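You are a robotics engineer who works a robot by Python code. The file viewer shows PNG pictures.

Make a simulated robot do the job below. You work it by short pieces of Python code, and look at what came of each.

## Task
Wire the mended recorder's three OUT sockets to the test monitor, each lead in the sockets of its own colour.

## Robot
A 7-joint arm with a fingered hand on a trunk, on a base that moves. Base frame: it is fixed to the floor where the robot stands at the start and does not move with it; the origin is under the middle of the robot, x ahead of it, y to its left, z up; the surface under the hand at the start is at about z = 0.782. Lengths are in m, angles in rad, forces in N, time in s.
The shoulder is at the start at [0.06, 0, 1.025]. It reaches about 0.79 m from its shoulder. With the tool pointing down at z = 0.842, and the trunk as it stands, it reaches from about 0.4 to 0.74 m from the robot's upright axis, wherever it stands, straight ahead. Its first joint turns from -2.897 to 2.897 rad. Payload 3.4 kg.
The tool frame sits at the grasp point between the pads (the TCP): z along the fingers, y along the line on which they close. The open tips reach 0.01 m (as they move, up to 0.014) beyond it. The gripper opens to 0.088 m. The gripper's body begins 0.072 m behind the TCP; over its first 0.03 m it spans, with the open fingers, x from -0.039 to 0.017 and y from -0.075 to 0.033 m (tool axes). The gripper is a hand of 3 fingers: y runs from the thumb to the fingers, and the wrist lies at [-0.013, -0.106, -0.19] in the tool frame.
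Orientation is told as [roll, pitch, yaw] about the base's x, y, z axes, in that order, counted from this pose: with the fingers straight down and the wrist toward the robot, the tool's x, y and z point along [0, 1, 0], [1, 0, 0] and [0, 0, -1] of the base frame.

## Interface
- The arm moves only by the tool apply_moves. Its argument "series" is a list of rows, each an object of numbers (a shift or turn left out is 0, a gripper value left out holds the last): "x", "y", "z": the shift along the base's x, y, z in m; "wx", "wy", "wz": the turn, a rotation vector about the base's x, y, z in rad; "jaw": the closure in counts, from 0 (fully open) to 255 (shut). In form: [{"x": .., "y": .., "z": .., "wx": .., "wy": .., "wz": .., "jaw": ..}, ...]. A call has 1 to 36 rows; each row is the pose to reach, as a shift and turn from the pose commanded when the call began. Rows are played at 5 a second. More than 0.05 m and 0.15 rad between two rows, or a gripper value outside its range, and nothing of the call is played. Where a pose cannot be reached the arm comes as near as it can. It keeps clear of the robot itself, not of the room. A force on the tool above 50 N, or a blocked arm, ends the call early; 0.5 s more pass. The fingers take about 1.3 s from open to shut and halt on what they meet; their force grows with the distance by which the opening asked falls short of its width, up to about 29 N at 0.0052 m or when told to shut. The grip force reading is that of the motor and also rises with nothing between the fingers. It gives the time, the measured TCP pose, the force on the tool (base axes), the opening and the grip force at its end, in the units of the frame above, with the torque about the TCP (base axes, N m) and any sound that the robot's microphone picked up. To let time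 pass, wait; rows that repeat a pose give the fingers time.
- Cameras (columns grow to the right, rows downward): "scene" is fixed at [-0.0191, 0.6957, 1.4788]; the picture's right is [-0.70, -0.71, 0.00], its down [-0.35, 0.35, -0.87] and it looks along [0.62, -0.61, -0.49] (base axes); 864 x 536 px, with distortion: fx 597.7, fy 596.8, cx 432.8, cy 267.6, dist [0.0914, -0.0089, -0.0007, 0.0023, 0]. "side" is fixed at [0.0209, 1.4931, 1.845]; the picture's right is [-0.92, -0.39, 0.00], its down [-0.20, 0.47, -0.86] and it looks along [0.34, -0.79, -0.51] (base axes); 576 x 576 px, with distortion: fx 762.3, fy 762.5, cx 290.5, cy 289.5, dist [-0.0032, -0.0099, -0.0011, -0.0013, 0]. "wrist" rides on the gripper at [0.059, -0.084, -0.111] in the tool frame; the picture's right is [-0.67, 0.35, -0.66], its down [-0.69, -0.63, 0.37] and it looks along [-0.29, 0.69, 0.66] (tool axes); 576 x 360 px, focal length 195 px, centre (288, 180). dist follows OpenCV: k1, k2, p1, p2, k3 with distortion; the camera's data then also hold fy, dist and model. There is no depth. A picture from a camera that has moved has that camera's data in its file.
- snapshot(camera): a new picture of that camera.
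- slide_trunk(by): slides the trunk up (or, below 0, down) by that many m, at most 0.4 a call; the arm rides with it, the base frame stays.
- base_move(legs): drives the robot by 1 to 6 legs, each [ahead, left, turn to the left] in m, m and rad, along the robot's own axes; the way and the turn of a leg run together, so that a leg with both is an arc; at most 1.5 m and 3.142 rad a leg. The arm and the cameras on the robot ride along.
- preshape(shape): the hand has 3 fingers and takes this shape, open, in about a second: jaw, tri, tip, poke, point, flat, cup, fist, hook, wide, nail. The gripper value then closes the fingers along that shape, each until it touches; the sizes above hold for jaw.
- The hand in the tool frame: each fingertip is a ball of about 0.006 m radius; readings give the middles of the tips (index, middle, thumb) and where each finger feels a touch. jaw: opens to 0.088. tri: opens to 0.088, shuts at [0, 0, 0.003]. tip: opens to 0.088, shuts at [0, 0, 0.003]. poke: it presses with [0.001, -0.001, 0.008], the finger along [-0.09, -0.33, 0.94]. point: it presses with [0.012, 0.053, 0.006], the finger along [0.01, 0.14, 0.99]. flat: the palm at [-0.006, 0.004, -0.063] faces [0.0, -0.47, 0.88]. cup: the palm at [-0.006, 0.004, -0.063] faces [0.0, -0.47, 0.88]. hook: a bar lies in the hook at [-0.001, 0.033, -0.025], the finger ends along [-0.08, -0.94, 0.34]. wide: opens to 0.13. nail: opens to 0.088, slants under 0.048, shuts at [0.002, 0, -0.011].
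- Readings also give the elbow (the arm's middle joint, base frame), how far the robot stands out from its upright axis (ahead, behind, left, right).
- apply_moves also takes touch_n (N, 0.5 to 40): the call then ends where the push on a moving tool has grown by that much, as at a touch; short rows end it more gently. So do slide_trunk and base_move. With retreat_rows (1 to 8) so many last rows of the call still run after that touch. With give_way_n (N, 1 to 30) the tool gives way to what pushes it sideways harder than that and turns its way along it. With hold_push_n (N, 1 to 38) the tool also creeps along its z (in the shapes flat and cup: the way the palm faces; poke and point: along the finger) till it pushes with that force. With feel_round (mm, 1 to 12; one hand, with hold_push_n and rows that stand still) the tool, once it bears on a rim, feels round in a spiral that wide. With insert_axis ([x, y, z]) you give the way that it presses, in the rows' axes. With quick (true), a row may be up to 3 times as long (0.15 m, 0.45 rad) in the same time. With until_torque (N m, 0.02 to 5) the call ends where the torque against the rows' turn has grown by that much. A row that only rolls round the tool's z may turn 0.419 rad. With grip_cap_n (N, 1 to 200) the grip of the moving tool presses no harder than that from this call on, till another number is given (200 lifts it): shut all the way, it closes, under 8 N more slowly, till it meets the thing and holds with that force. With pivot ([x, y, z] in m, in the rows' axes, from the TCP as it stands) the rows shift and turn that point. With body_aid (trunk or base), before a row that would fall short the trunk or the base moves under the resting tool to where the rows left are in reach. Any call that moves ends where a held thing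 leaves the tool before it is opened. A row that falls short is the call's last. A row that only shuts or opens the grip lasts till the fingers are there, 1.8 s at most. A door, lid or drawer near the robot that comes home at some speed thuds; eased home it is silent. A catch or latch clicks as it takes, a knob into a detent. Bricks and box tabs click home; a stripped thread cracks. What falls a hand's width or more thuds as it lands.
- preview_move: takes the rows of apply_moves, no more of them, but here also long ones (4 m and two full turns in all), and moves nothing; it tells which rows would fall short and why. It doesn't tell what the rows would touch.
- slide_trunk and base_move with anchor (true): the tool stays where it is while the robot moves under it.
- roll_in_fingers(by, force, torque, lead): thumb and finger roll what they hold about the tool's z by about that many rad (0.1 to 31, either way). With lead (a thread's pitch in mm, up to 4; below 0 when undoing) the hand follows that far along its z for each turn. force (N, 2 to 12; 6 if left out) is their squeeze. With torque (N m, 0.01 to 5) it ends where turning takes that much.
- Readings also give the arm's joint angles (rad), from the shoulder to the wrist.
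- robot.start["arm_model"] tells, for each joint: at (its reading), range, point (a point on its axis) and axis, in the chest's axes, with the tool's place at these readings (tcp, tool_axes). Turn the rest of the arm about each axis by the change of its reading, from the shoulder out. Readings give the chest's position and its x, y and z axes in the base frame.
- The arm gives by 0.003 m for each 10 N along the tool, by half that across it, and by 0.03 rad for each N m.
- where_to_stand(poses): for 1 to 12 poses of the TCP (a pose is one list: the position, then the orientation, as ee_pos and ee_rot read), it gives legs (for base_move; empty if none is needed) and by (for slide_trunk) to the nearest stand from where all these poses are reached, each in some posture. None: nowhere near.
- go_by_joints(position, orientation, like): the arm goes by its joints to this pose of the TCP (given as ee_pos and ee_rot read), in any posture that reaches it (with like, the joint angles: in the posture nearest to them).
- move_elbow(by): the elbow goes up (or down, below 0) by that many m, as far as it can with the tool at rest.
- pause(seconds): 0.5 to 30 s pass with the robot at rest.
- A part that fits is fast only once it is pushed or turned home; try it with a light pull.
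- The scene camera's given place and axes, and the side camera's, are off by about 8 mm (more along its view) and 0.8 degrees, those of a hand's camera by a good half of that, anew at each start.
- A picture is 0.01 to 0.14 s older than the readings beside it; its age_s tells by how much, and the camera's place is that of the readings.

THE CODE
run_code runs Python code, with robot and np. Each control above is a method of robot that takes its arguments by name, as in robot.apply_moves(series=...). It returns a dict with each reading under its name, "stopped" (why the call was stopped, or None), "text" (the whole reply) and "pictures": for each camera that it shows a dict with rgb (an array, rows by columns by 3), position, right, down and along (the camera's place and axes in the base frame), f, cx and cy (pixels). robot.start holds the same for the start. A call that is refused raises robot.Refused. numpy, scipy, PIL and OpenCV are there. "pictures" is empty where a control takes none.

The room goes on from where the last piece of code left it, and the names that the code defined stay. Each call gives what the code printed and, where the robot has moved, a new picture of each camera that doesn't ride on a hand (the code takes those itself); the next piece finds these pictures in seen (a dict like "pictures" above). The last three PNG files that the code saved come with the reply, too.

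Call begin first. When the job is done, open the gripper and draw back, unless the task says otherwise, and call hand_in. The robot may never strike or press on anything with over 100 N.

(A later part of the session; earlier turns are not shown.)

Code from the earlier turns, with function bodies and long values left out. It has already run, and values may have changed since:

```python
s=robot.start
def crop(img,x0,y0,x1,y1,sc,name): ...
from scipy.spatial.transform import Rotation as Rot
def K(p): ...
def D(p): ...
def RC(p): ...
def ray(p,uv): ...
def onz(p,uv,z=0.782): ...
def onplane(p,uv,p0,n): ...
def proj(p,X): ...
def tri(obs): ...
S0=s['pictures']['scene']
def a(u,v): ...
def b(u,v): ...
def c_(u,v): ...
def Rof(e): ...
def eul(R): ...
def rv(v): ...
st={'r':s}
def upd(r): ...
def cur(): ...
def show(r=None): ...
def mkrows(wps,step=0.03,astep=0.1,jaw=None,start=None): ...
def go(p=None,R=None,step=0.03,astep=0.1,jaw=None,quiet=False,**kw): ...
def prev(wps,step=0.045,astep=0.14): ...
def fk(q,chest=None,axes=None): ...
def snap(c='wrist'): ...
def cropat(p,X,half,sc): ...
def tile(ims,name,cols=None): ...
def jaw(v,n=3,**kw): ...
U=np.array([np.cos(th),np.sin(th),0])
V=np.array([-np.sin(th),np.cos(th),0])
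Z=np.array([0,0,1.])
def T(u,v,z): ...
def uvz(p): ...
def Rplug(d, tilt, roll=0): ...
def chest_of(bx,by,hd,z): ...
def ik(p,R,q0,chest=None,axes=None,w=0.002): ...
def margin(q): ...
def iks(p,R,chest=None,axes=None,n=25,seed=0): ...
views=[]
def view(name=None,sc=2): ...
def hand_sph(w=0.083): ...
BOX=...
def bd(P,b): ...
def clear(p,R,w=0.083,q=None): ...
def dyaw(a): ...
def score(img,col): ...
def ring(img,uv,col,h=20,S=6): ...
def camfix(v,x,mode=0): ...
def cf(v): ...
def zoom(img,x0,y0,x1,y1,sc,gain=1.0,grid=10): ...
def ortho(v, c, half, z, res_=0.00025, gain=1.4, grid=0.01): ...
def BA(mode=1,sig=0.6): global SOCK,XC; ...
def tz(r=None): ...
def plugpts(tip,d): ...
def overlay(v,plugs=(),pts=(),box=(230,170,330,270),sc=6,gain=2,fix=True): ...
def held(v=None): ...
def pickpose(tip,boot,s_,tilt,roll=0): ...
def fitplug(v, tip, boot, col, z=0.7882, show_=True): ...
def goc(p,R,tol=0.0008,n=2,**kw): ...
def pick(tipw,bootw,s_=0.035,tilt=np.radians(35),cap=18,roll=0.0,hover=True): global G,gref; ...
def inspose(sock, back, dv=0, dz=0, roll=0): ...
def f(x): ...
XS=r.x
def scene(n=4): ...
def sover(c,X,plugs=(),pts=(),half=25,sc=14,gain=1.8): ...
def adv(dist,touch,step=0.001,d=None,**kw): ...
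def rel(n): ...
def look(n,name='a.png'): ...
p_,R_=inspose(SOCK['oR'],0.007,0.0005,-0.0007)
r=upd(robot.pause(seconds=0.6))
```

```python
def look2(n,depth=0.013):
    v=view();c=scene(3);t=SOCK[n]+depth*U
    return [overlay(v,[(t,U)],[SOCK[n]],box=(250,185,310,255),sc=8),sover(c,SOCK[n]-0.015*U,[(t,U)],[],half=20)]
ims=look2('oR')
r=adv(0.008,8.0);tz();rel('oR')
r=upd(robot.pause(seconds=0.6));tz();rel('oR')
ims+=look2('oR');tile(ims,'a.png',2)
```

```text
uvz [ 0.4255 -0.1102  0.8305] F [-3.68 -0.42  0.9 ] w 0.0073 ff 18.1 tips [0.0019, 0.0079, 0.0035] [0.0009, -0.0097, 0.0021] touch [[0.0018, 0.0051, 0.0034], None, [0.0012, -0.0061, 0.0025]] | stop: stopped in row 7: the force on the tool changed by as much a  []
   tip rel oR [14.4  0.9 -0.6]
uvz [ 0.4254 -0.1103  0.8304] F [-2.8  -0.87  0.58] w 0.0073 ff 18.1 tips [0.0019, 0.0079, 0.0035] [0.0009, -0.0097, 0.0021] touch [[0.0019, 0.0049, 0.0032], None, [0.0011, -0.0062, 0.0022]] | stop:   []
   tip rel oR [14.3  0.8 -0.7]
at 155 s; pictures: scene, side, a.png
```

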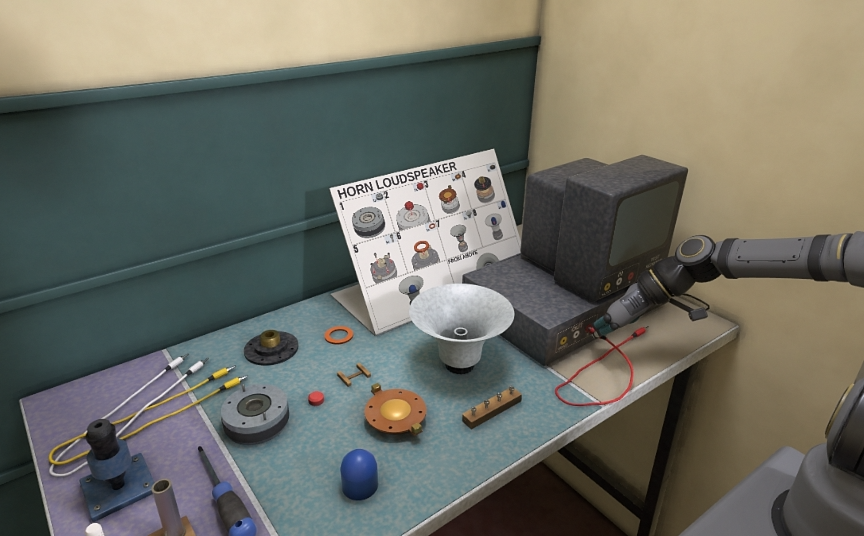

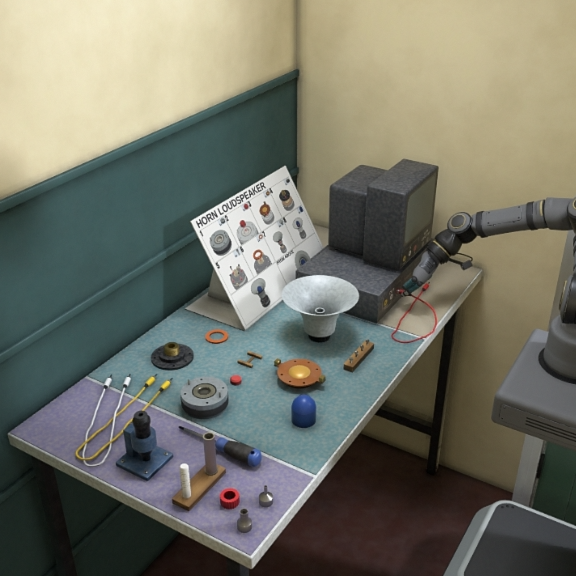

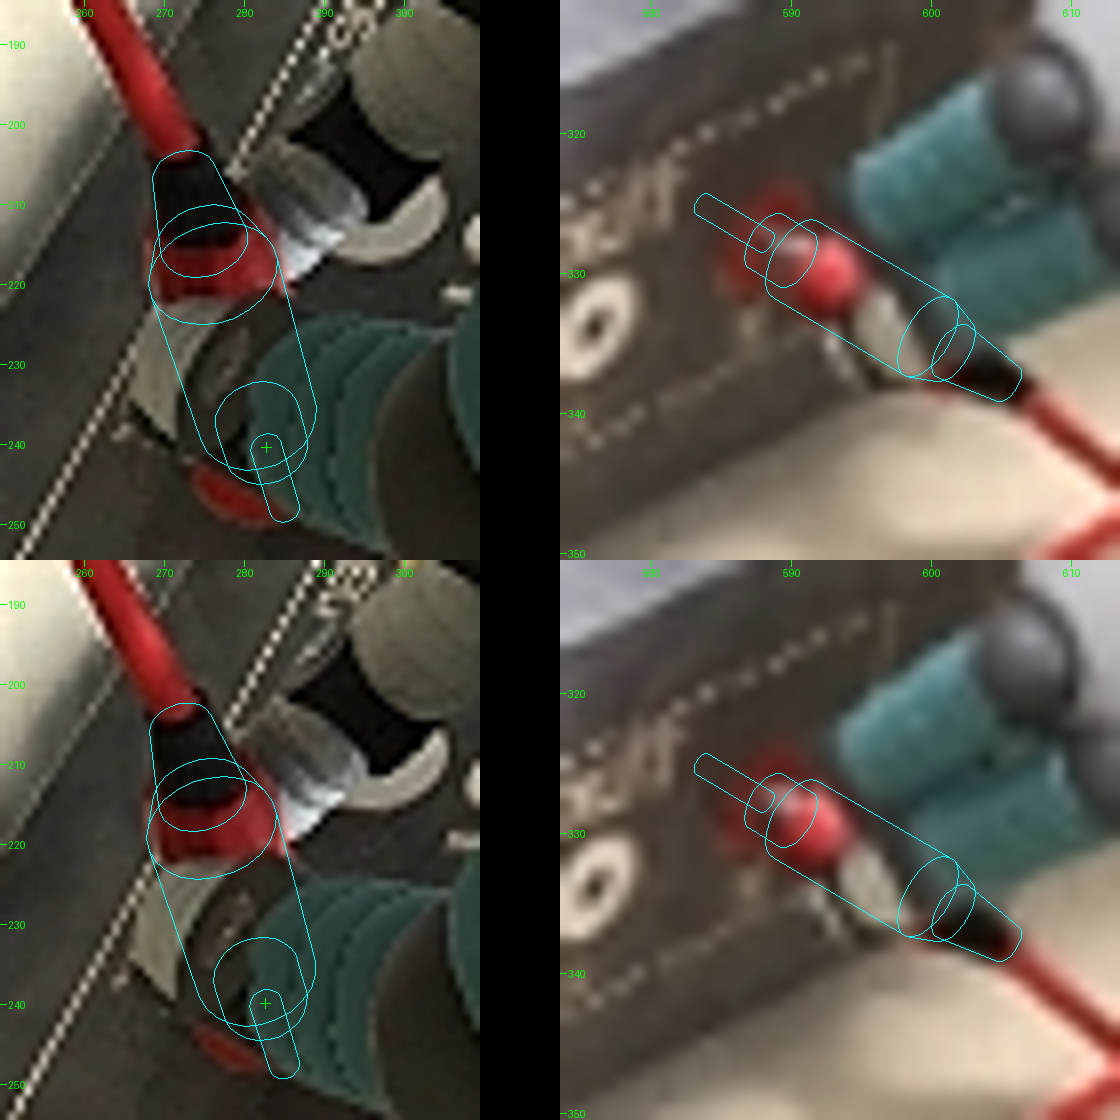

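```python
for i in range(2):
    r=adv(0.008,11.0);tz();rel('oR');print(r['stopped'][:20] if r['stopped'] else None,[k for k in r if k not in s and k not in('touch',)])
    r=upd(robot.pause(seconds=0.6));tz();rel('oR')
    ims=ims[-2:]+look2('oR')
tile(ims,'a.png',2)
```

```text
uvz [ 0.4286 -0.1107  0.8301] F [-10.61   0.01   1.2 ] w 0.0071 ff 17.8 tips [0.0019, 0.0079, 0.0035] [0.0025, -0.0095, 0.002] touch [[0.0015, 0.0056, 0.003], None, [0.0018, -0.0059, 0.0023]] | stop:   ['heard: snap']
   tip rel oR [17.5  0.4 -1.1]
None ["joints allow a turn about the tool's z of", 'heard']
uvz [ 0.4287 -0.1107  0.8304] F [-10.22  -0.6    0.65] w 0.0071 ff 17.5 tips [0.0019, 0.0079, 0.0035] [0.0025, -0.0095, 0.002] touch [[0.0021, 0.005, 0.0035], None, [0.0024, -0.0071, 0.0019]] | stop:   []
   tip rel oR [17.6  0.4 -0.8]
uvz [ 0.4339 -0.1109  0.831 ] F [-17.85  -0.22   2.3 ] w 0.0075 ff 17.9 tips [0.0019, 0.0079, 0.0035] [0.0049, -0.0083, 0.002] touch [[0.0022, 0.0052, 0.0019], None, [0.0041, -0.0063, 0.0025]] | stop:   []
   tip rel oR [22.8  0.4 -0.4]
None ["joints allow a turn about the tool's z of"]
uvz [ 0.4343 -0.1107  0.831 ] F [-18.27  -1.06   2.1 ] w 0.0075 ff 18.3 tips [0.0019, 0.0079, 0.0035] [0.0045, -0.0087, 0.0024] touch [[0.002, 0.0058, 0.0025], None, [0.0044, -0.0068, 0.0022]] | stop:   []
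   tip rel oR [23.3  0.4 -0.4]
at 160 s; pictures: scene, side, a.png
```

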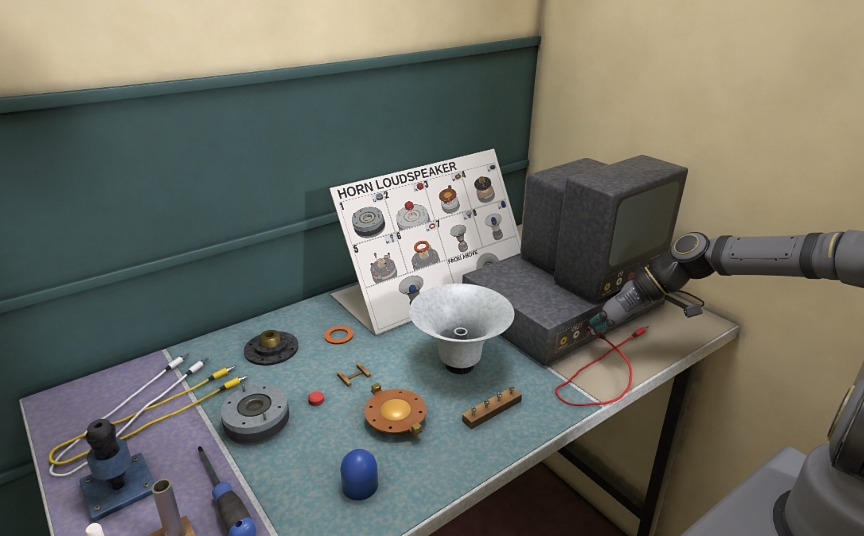

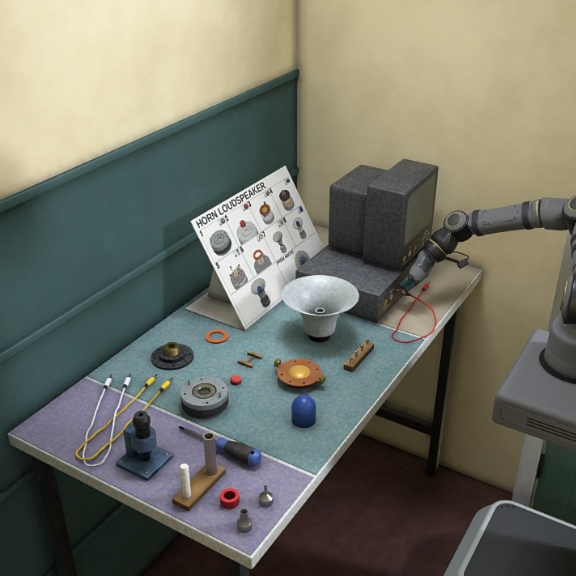

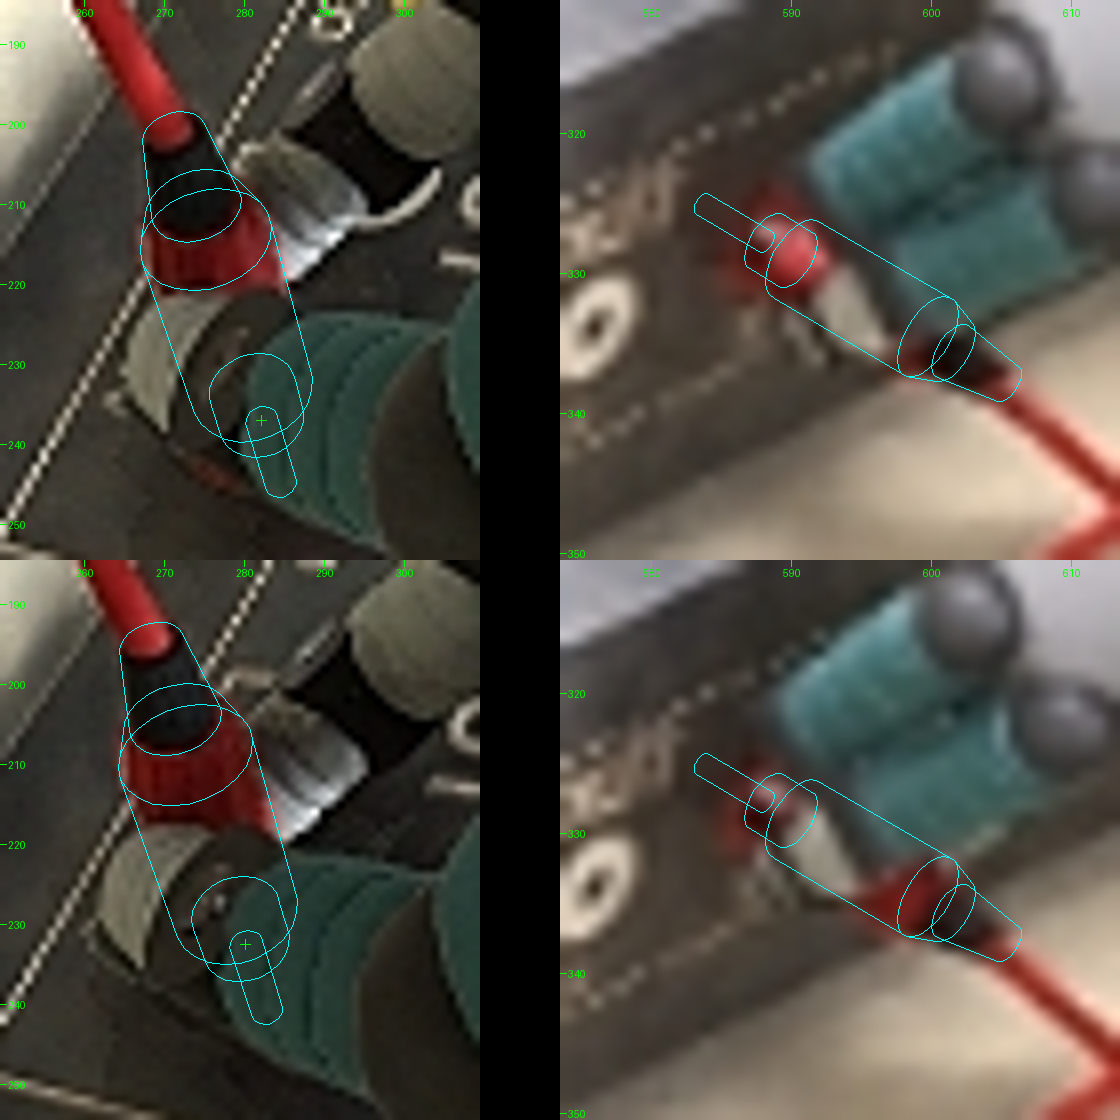

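```python
def fu(t=0.6):
    r=upd(robot.pause(seconds=t));return uvz(np.array(r['mean force']))
def unload(target=0.0):
    for i in range(8):
        F=fu(0.5)[0]
        if F>target-0.8: break
        adv(-min(0.002,max(0.0005,(target-F)*0.00025)),None)
    print('unloaded',F,uvz(cur()[0]))
unload(0);unload(2.5)
ims=look2('oR')
adv(0.0008,None);print(fu())
r=jaw(190,3);tz()
go(cur()[0]-0.02*U+0.03*Z,None,step=0.008,quiet=True);tz()
ims+=look2('oR');tile(ims,'a.png',2)
go(T(0.35,-0.20,0.90),Rplug(dyaw(-1.0),0.4),step=0.02,quiet=True);tz()
v=view('b.png')
```

```text
unloaded 0.026771234068140706 [ 0.4322 -0.1114  0.8296]
unloaded 3.1322559912440315 [ 0.4309 -0.1106  0.8295]
[ 2.3206 -0.195   3.64  ]
uvz [ 0.4308 -0.1109  0.829 ] F [ 0.48 -0.04  0.41] w 0.0235 ff 0.1 tips [0.0003, 0.0173, 0.0038] [0.0, -0.0179, 0.0021] touch None | stop:   []
uvz [ 0.4086 -0.1113  0.861 ] F [-0.58 -0.18  1.3 ] w 0.0235 ff 0.0 tips [0.0012, 0.0166, 0.004] [0.0, -0.0179, 0.0021] touch None | stop:   []
uvz [ 0.3513 -0.2001  0.8994] F [-0.37  0.45  0.2 ] w 0.0235 ff 0.1 tips [0.0012, 0.0166, 0.004] [0.0, -0.0179, 0.0021] touch None | stop:   []
at 179 s; pictures: scene, side, a.png, b.png
```

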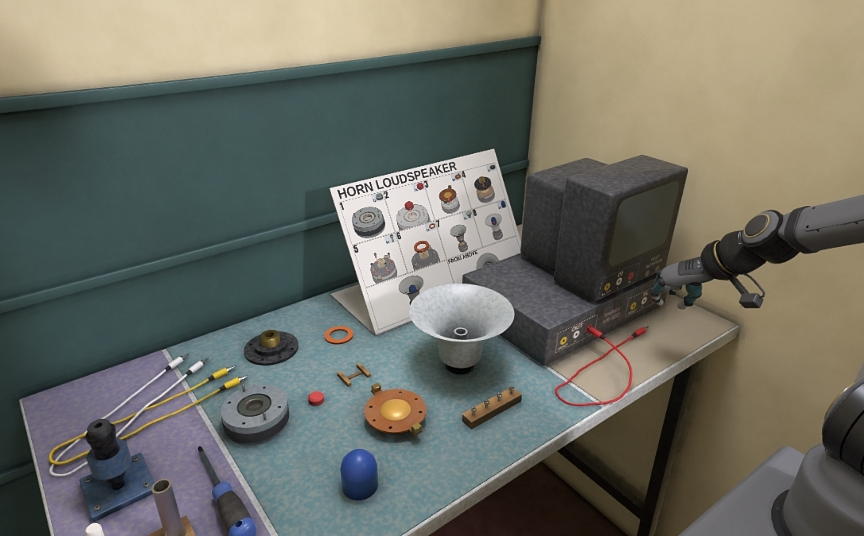

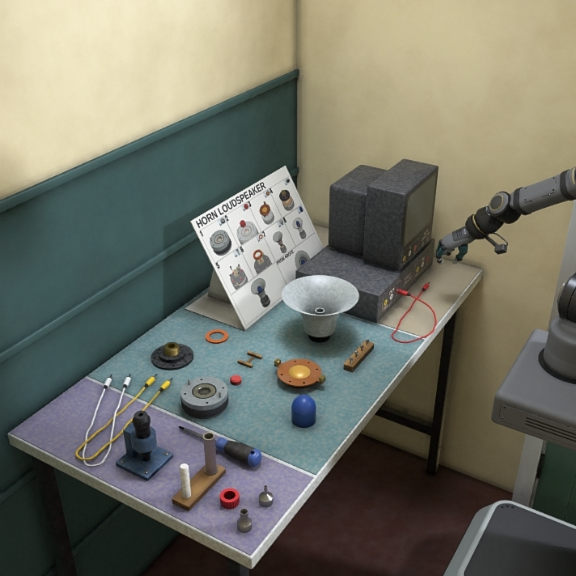

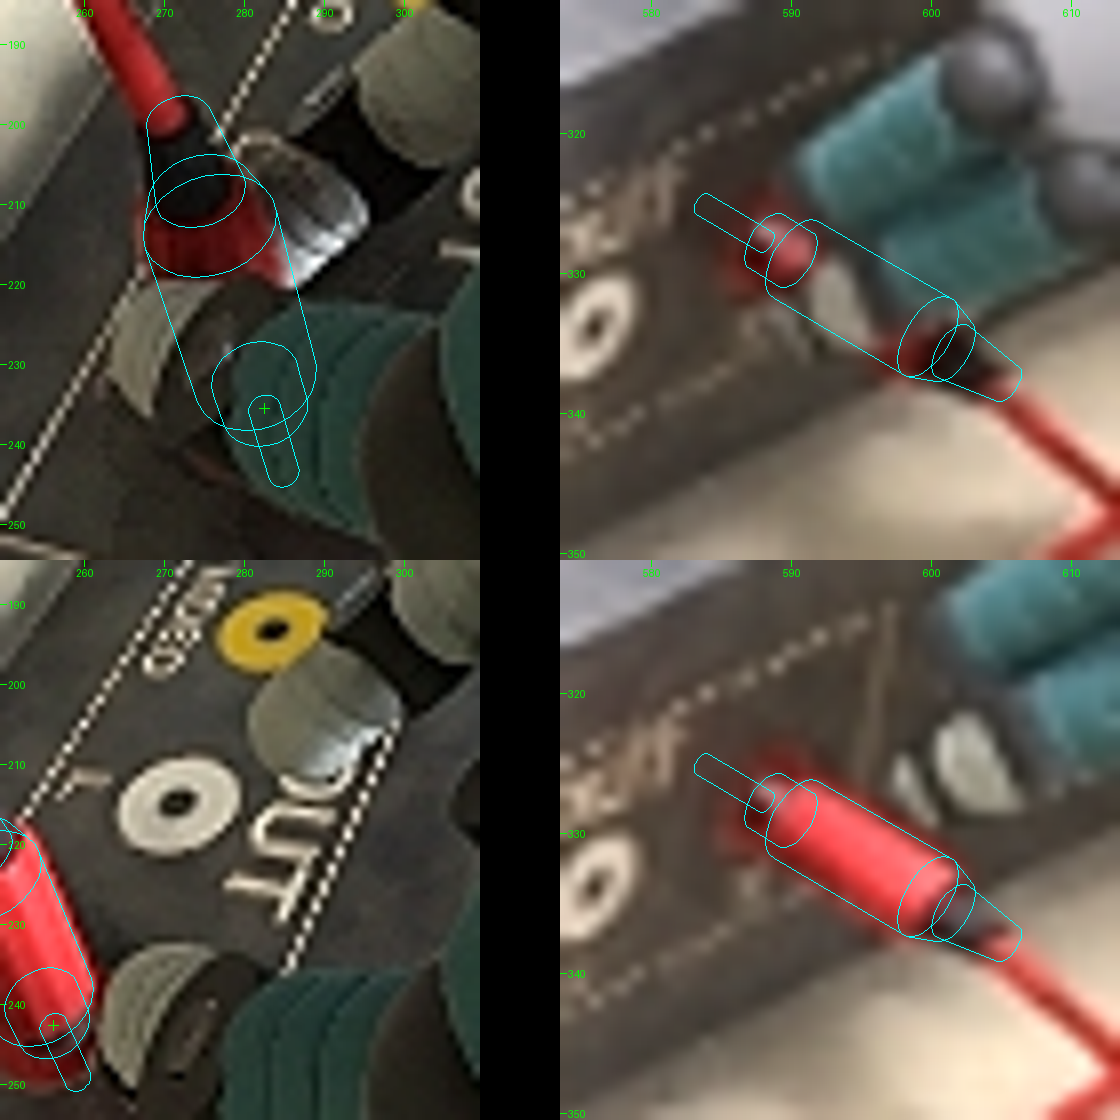

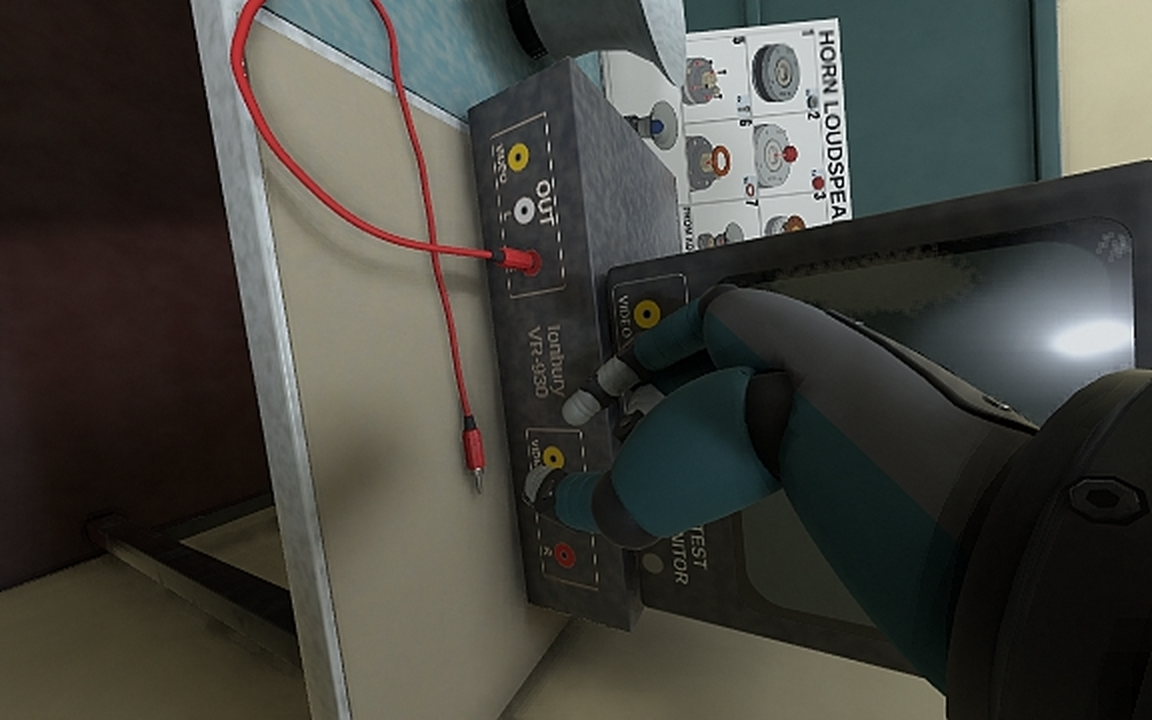

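```python
tA,bA=fitplug(v,T(0.416,-0.2595,0.7882),T(0.4135,-0.2065,0.7882),'R');print(uvz(tA),uvz(bA))
Rd=Rplug(U,np.radians(27))
print(clear(T(0.432,-0.225,0.793),Rd,0.004))
go(T(0.40,-0.225,0.86),Rd,step=0.02,quiet=True,jaw=232);tz()
goc(T(0.432,-0.225,0.812),Rd,step=0.012);tz()
r=adv(0.022,1.5,d=-Z);tz()
v=view();overlay(v,[(tA,(tA-bA)/0.053)],box=(200,150,340,300)).save('a.png')
```

```text
[ 0.4162 -0.2581  0.7882] [ 0.4156 -0.2051  0.7882]
{'table': (0.002, 0), 'rec': (0.006, 6), 'mon': (0.018, 8), 'wallR': (0.059, 11)}
uvz [ 0.3998 -0.2242  0.8581] F [0.48 0.17 0.2 ] w 0.0081 ff 0.1 tips [0.0004, 0.0103, 0.0032] [0.0006, -0.0101, 0.0026] touch None | stop:   []
uvz [ 0.4314 -0.225   0.812 ] F [0.38 0.16 0.  ] w 0.0081 ff 0.0 tips [0.0004, 0.0103, 0.0032] [0.0006, -0.0101, 0.0026] touch None | stop:   []
uvz [ 0.4321 -0.2235  0.7938] F [-0.04  0.3   0.7 ] w 0.0076 ff 0.1 tips [0.0004, 0.0103, 0.0032] [0.0006, -0.0101, 0.0026] touch [[0.0027, 0.0118, 0.0106], None, [0.0032, -0.0135, 0.0098]] | stop: stopped in row 22: the force on the tool changed by as much   []
at 188 s; pictures: scene, side, a.png
```

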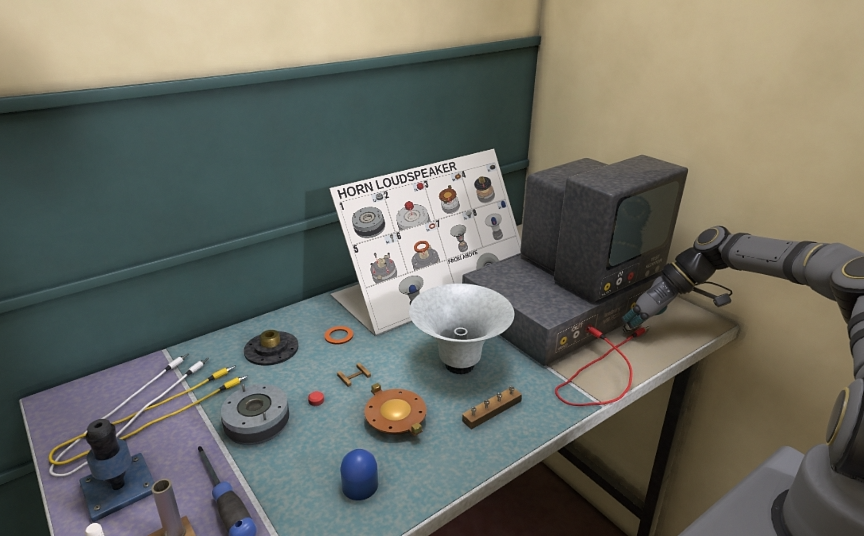

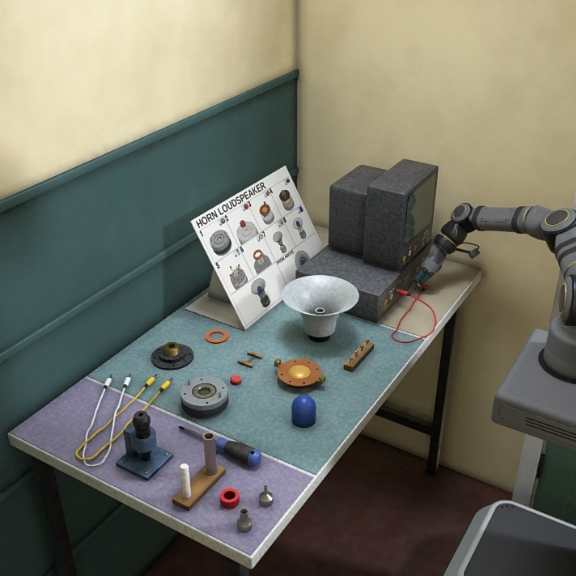

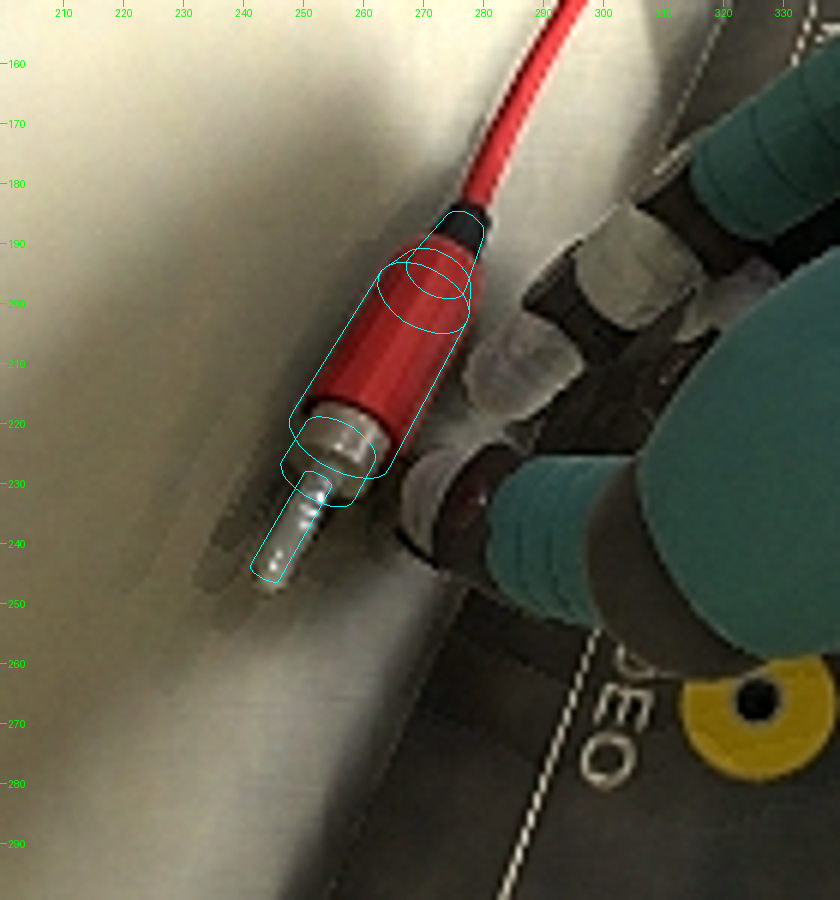

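```python
adv(0.0012,None,d=Z)
r=adv(-0.048,3.0,step=0.003);tz()
go(cur()[0]+0.004*U+0.03*Z,None,step=0.008,quiet=True)
go(T(0.36,-0.275,0.86),Rplug(-V,0.3),quiet=True,jaw=180);tz()
v=view('b.png')
ortho(cf(v),(0.38,-0.21),0.08,0.7883,0.0002).save('a.png')
```

```text
uvz [ 0.3861 -0.2228  0.7941] F [ 0.93  0.54 -0.1 ] w 0.0076 ff 0.1 tips [0.0004, 0.0103, 0.0032] [0.0006, -0.0101, 0.0026] touch None | stop:   []
uvz [ 0.3595 -0.2748  0.8587] F [0.03 1.22 1.2 ] w 0.0243 ff 0.0 tips [-0.0006, 0.0195, 0.0037] [-0.0003, -0.0192, 0.003] touch None | stop:   []
at 198 s; hardest press of base, trunk or arm so far: 37 N; pictures: scene, side, b.png, a.png
```

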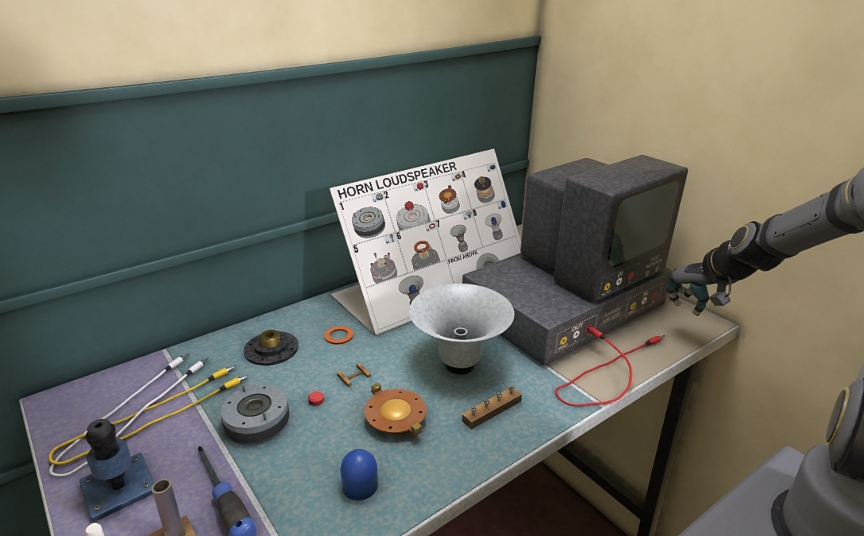

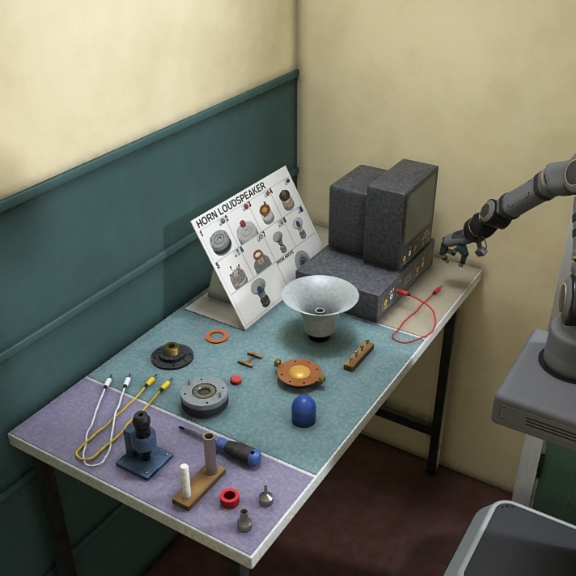

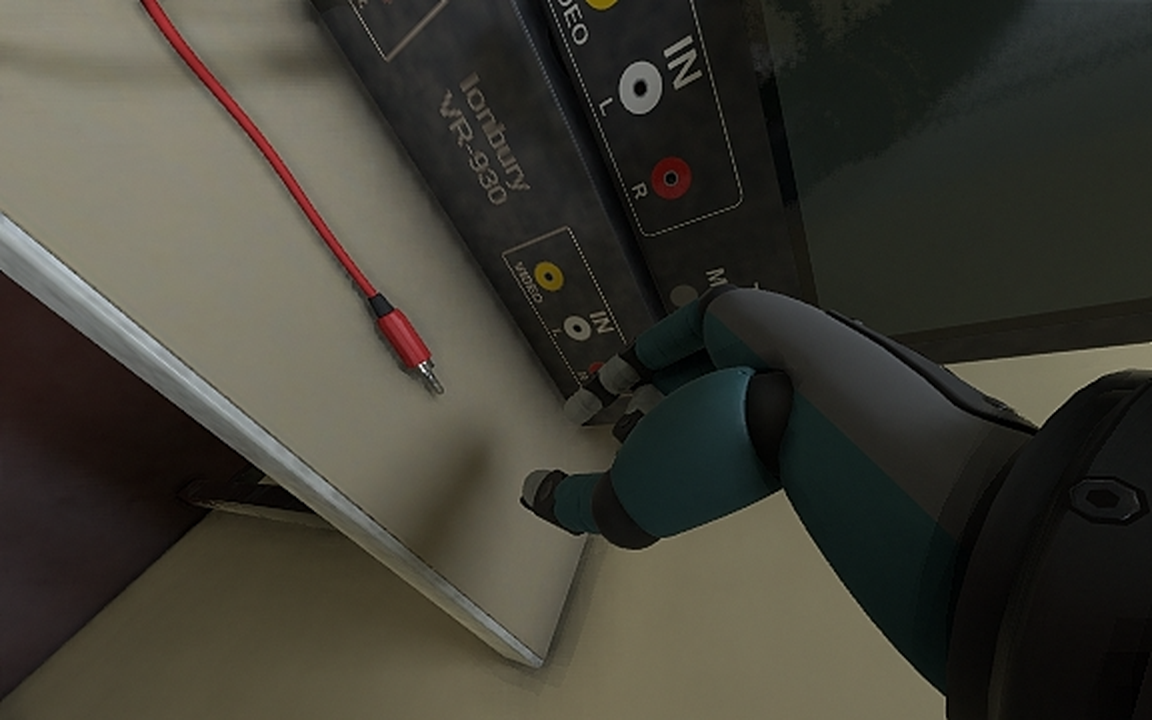

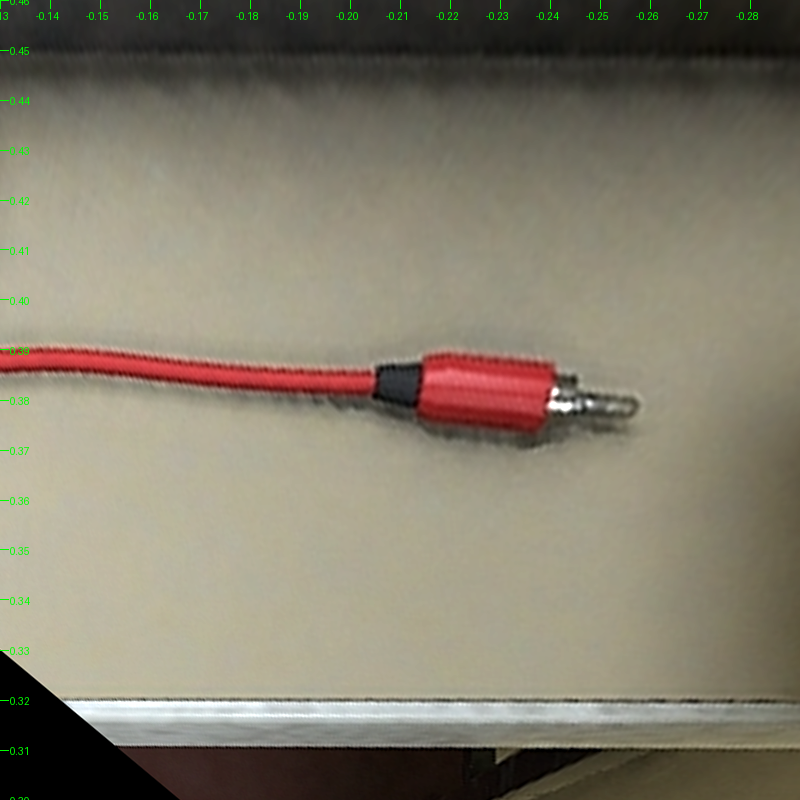

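```python
show()
print('corner wrist now',uvz(onz(cf(v),(270.5,330))), uvz(onz(cf(v),(287,275))))
print('corner view9',uvz(onz(cf(views[9]),(287,340))),uvz(onz(cf(views[9]),(306,280))))
print('corner view1',uvz(onz(cf(views[1]),(330,341))))
cS=camfix(S0,XS,0)
print('scene',uvz(onz(cS,(739,325))),uvz(onz(cS,(672,292))))
tile([zoom(v['rgb'],230,230,330,350,5,1.5),zoom(views[1]['rgb'],60,220,360,360,3,1.8)],'a.png')
zoom(views[2]['rgb'],0,150,330,360,3,1.8).save('b.png')
```

```text
{'stopped': None, 't': 197.5, 'ee_pos': [0.3172, -0.3227, 0.8587], 'ee_rot': [-0.295, -0.003, -0.145], 'force': [0.2, 1.2, 1.2], 'ft_torque': [-0.03, 0.0, 0.01], 'width': 0.0243, 'finger_force': 0.0, 'joint angles': [1.232, 0.529, 0.559, 1.908, 0.164, 0.126, -1.082], 'elbow': [0.023, -0.1112, 1.2319]}
   extra {"joints allow a turn about the tool's z of": [6.283, -2.618], 'the forearm leant on something, up to 41 N': '', 'hardest press of base, trunk or arm so far': '37 N'}
corner wrist now [ 0.3202 -0.4131  0.782 ] [ 0.3819 -0.4074  0.782 ]
corner view9 [ 0.3198 -0.4104  0.782 ] [ 0.3822 -0.4229  0.782 ]
corner view1 [ 0.32   -0.4119  0.782 ]
scene [ 0.3187 -0.4173  0.782 ] [ 0.4713 -0.4231  0.782 ]
at 198 s; hardest press of base, trunk or arm so far: 37 N; pictures: a.png, b.png
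```

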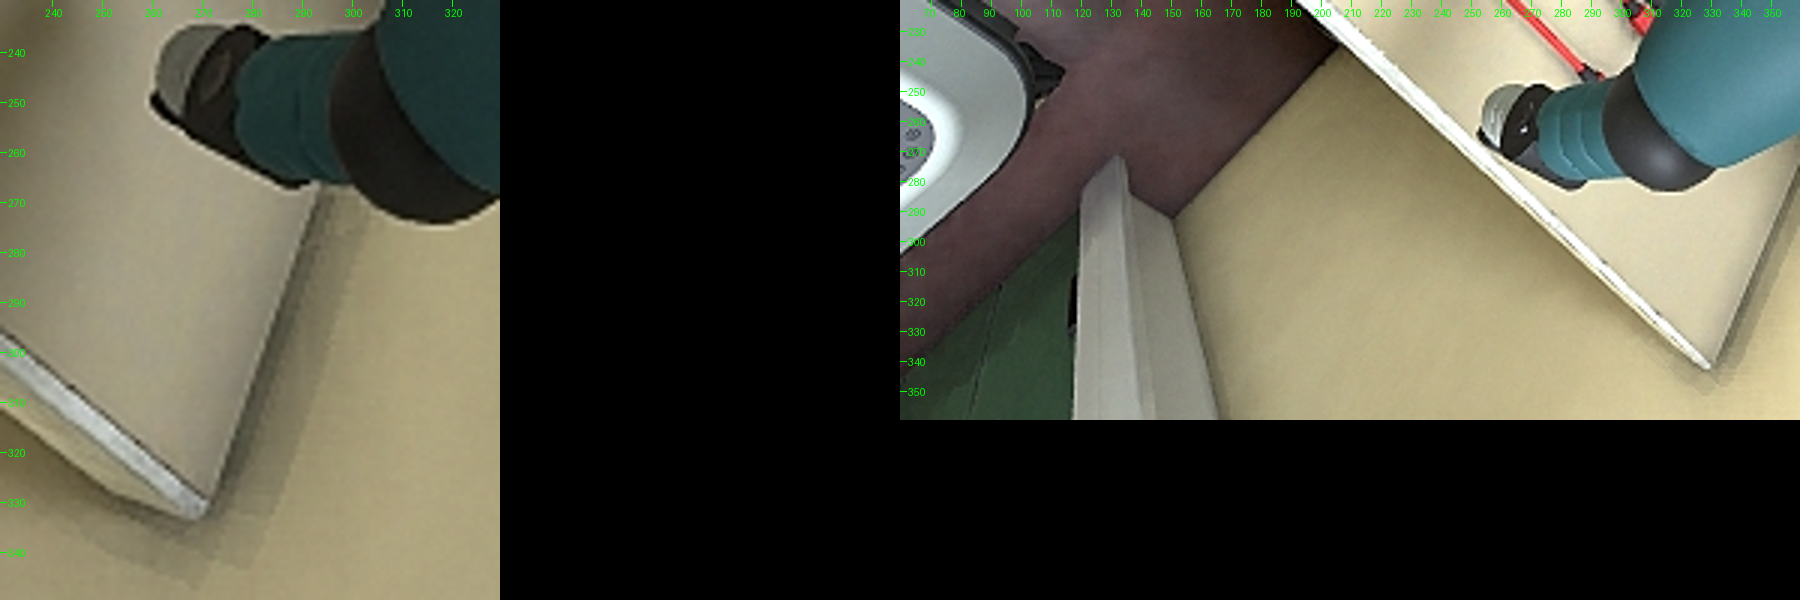

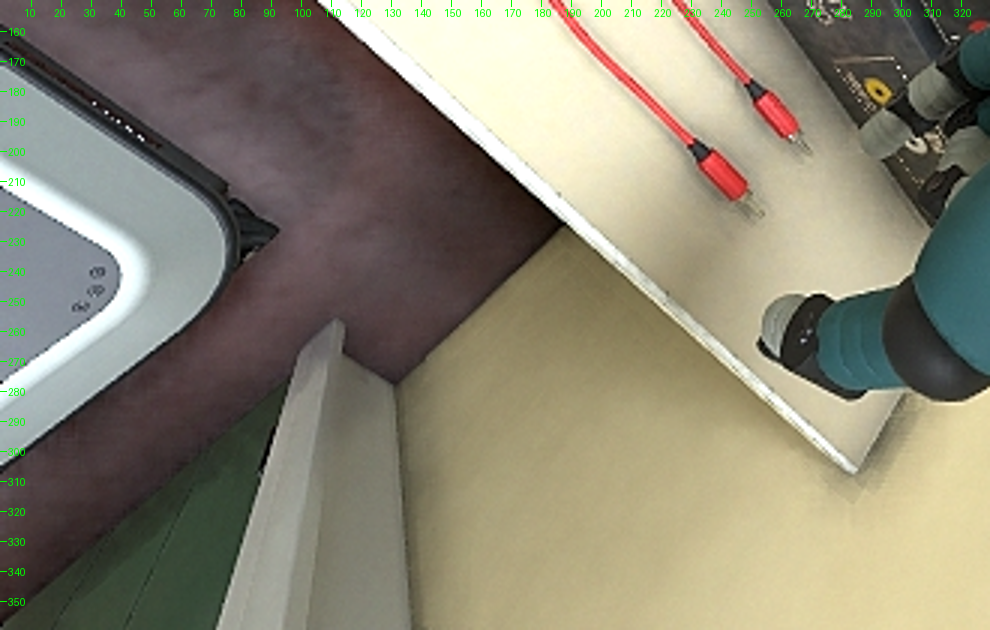

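```python
print(st['r']['text'])
for i,pts in {1:[(133,271),(151,292),(120,283),(136,284),(205,236)],2:[(112,256),(132,277),(99,268),(114,267),(186,225)]}.items():
    print([uvz(onz(cf(views[i]),k,0)).round(3).tolist() for k in pts])
# replay of the last poses with own IK
q=np.array([1.57,1.19,1.2,1.8,-0.28,0.75,-2.3])
for p_,R_ in [(T(0.4,-0.225,0.86),Rd),(T(0.432,-0.225,0.794),Rd),(T(0.386,-0.223,0.794),Rd),(T(0.39,-0.223,0.824),Rd)]:
    q,e=ik(p_,R_,q);print(q.round(2),uvz(fk(q)[0][[3,4,5]]).round(3).tolist())
crop(seen['side']['rgb'],440,150,576,576,3,'a.png')
```

```text
t: 197.5
ee_pos: [0.3172, -0.3227, 0.8587]
ee_rot: [-0.295, -0.003, -0.145]
force: [0.2, 1.2, 1.2]
ft_torque: [-0.03, 0.0, 0.01]
width: 0.0243
finger_force: 0.0
shape: tip
fingertips: [[-0.0006, 0.0195, 0.0037], [-0.0069, -0.0026, -0.0402], [-0.0003, -0.0192, 0.003]]
joint angles: [1.232, 0.529, 0.559, 1.908, 0.164, 0.126, -1.082]
elbow: [0.023, -0.1112, 1.2319]
joints allow a turn about the tool's z of: [6.283, -2.618]
the forearm leant on something, up to 41 N
trunk travel left (down, up): [-0.498, 0.092]
robot x, y, heading: [-0.0857, 0.0486, -0.145]
stands out: [0.489, 0.276, 0.281, 0.331]
chest position: [-0.0853, 0.0456, 1.0247]
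chest axes: [[0.9898, -0.1422, 0.0004], [0.1422, 0.9898, 0.0001], [-0.0004, 0.0, 1.0]]
hardest press of base, trunk or arm so far: 37 N
[[0.092, -0.302, 0.0], [0.067, -0.419, 0.0], [0.04, -0.301, 0.0], [0.063, -0.349, 0.0], [0.356, -0.42, 0.0]]
[[0.092, -0.302, 0.0], [0.07, -0.419, 0.0], [0.04, -0.305, 0.0], [0.067, -0.339, 0.0], [0.345, -0.417, 0.0]]
[ 1.41  1.27  1.2   1.21 -0.35  1.24 -2.26] [[0.042, -0.211, 1.089], [0.128, -0.271, 1.081], [0.325, -0.331, 1.035]]
[ 1.25  1.46  1.18  1.   -0.44  1.23 -2.31] [[0.08, -0.205, 1.04], [0.164, -0.267, 1.024], [0.357, -0.331, 0.969]]
[ 1.46  1.43  1.22  1.27 -0.5   1.16 -2.28] [[0.029, -0.222, 1.049], [0.115, -0.278, 1.029], [0.311, -0.329, 0.969]]
[ 1.47  1.4   1.28  1.27 -0.52  1.21 -2.23] [[0.028, -0.221, 1.059], [0.116, -0.278, 1.045], [0.315, -0.329, 0.999]]
at 198 s; hardest press of base, trunk or arm so far: 37 N; pictures: a.png
```

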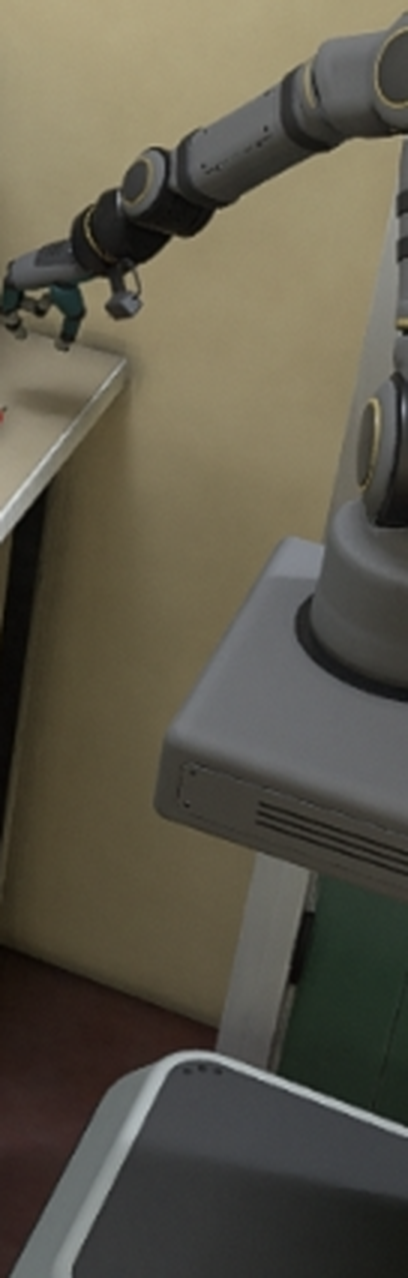

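```python
BOX['wallR']=((-1,-1,0),(2,-0.417,3));BOX['door']=((-1.2,-1,0),(0.095,-0.298,2.2))
LOG=[]
def upd(r):
    if 'ee_pos' in r:
        st['r']=r;LOG.append({k:v for k,v in r.items() if k!='pictures'})
        for l in r['text'].split('\n'):
            if 'leant' in l or 'heard' in l or 'bump' in l or 'short' in l or 'left the' in l: print('  !!',l)
    return r
def cl(): 
    c=clear(*cur(),w=st['r']['width'],q=np.array(st['r']['joint angles']));print('  clear',c,'q',st['r']['joint angles'],'elbow',uvz(np.array(st['r']['elbow'])).round(3));return c
def plan(wps,w=0.025,n=4):
    q=np.array(st['r']['joint angles']);pp,Rp=cur();out={}
    for p1,R1 in wps:
        R1=Rp if R1 is None else R1;ww=Rot.from_matrix(R1@Rp.T).as_rotvec()
        for i in range(1,n+1):
            p_=pp+(p1-pp)*i/n;R_=rv(ww*i/n)@Rp;q,e=ik(p_,R_,q)
            for k,val in clear(p_,R_,w,q).items():
                if k not in out or val[0]<out[k][0]: out[k]=val
        print('  plan q',q.round(2),'err',round(e,4),'margin',round(margin(q),2),'elbow',uvz(fk(q)[0][3]).round(2))
        pp,Rp=p1,R1
    print('  plan clear',out)
go(T(0.30,-0.20,0.96),Rplug(-V,0.3),quiet=True);cl()
r=upd(robot.base_move(legs=[[0.055,0.09,0.0]]));print(r['robot x, y, heading'],uvz(np.array(r['chest position'])),r['stands out']);tz();cl()
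go(T(0.36,-0.26,0.87),Rplug(-V,0.3),quiet=True);cl()
v=view()
tA,bA=fitplug(v,T(0.379,-0.258,0.7882),T(0.383,-0.205,0.7882),'R');print(uvz(tA),uvz(bA))
overlay(v,[(tA,(tA-bA)/0.053)],[SOCK[n] for n in SOCK],box=(160,20,380,230),sc=4).save('a.png')
p_,R_,_=pickpose(tA,bA,0.034,np.radians(35))
pi_,Ri_=inspose(SOCK['mR'],-0.015,roll=0.3);print(uvz(pi_+Ri_@[-0.013,-0.106,-0.19]))
plan([(p_+0.035*Z,R_),(p_,R_),(p_+0.06*Z,R_),(pi_-0.04*U,Ri_),(pi_,Ri_)])
```

```text
clear {} q [1.81, -0.157, 1.059, 2.231, 0.902, 0.457, -1.536] elbow [0.003 0.049 1.286]
[-0.018, 0.126, -0.138] [-0.0354  0.1207  1.0257] [0.429, 0.276, 0.278, 0.264]
uvz [ 0.3535 -0.1125  0.9587] F [-0.69 -0.1  -0.3 ] w 0.0243 ff 0.1 tips [-0.0006, 0.0195, 0.0037] [-0.0003, -0.0192, 0.003] touch None | stop:   []
  clear {'mon': (0.057, 4)} q [1.808, -0.157, 1.056, 2.232, 0.904, 0.457, -1.538] elbow [0.06  0.137 1.284]
  clear {'rec': (0.055, 2), 'mon': (0.043, 4)} q [1.541, 0.609, 0.698, 1.803, 0.159, 0.276, -1.297] elbow [ 0.052 -0.048  1.225]
[ 0.3789 -0.2572  0.7882] [ 0.3839 -0.2045  0.7882]
[ 0.3314 -0.3726  1.0289]
  plan q [ 1.06  0.56  0.36  2.07  0.35 -0.34 -1.35] err 0.0 margin 0.5 elbow [ 0.11 -0.02  1.23]
  plan q [ 1.07  0.68  0.37  2.04  0.29 -0.42 -1.33] err 0.0 margin 0.52 elbow [ 0.13 -0.04  1.21]
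  plan q [ 1.03  0.47  0.33  2.07  0.39 -0.26 -1.34] err 0.0 margin 0.49 elbow [ 0.11 -0.    1.24]
  plan q [ 1.11  1.18  0.11  0.71 -2.29 -1.85  0.38] err 0.0002 margin 0.16 elbow [ 0.14 -0.11  1.09]
  plan q [ 1.03  1.41  0.11  0.28 -2.23 -1.92  0.58] err 0.0042 margin 0.09 elbow [ 0.16 -0.1   1.03]
  plan clear {'rec': (0.016, 7), 'mon': (0.012, 1), 'table': (-0.002, 0), 'wallR': (-0.016, 11)}
at 202 s; hardest press of base, trunk or arm so far: 37 N; pictures: scene, side, a.png
```

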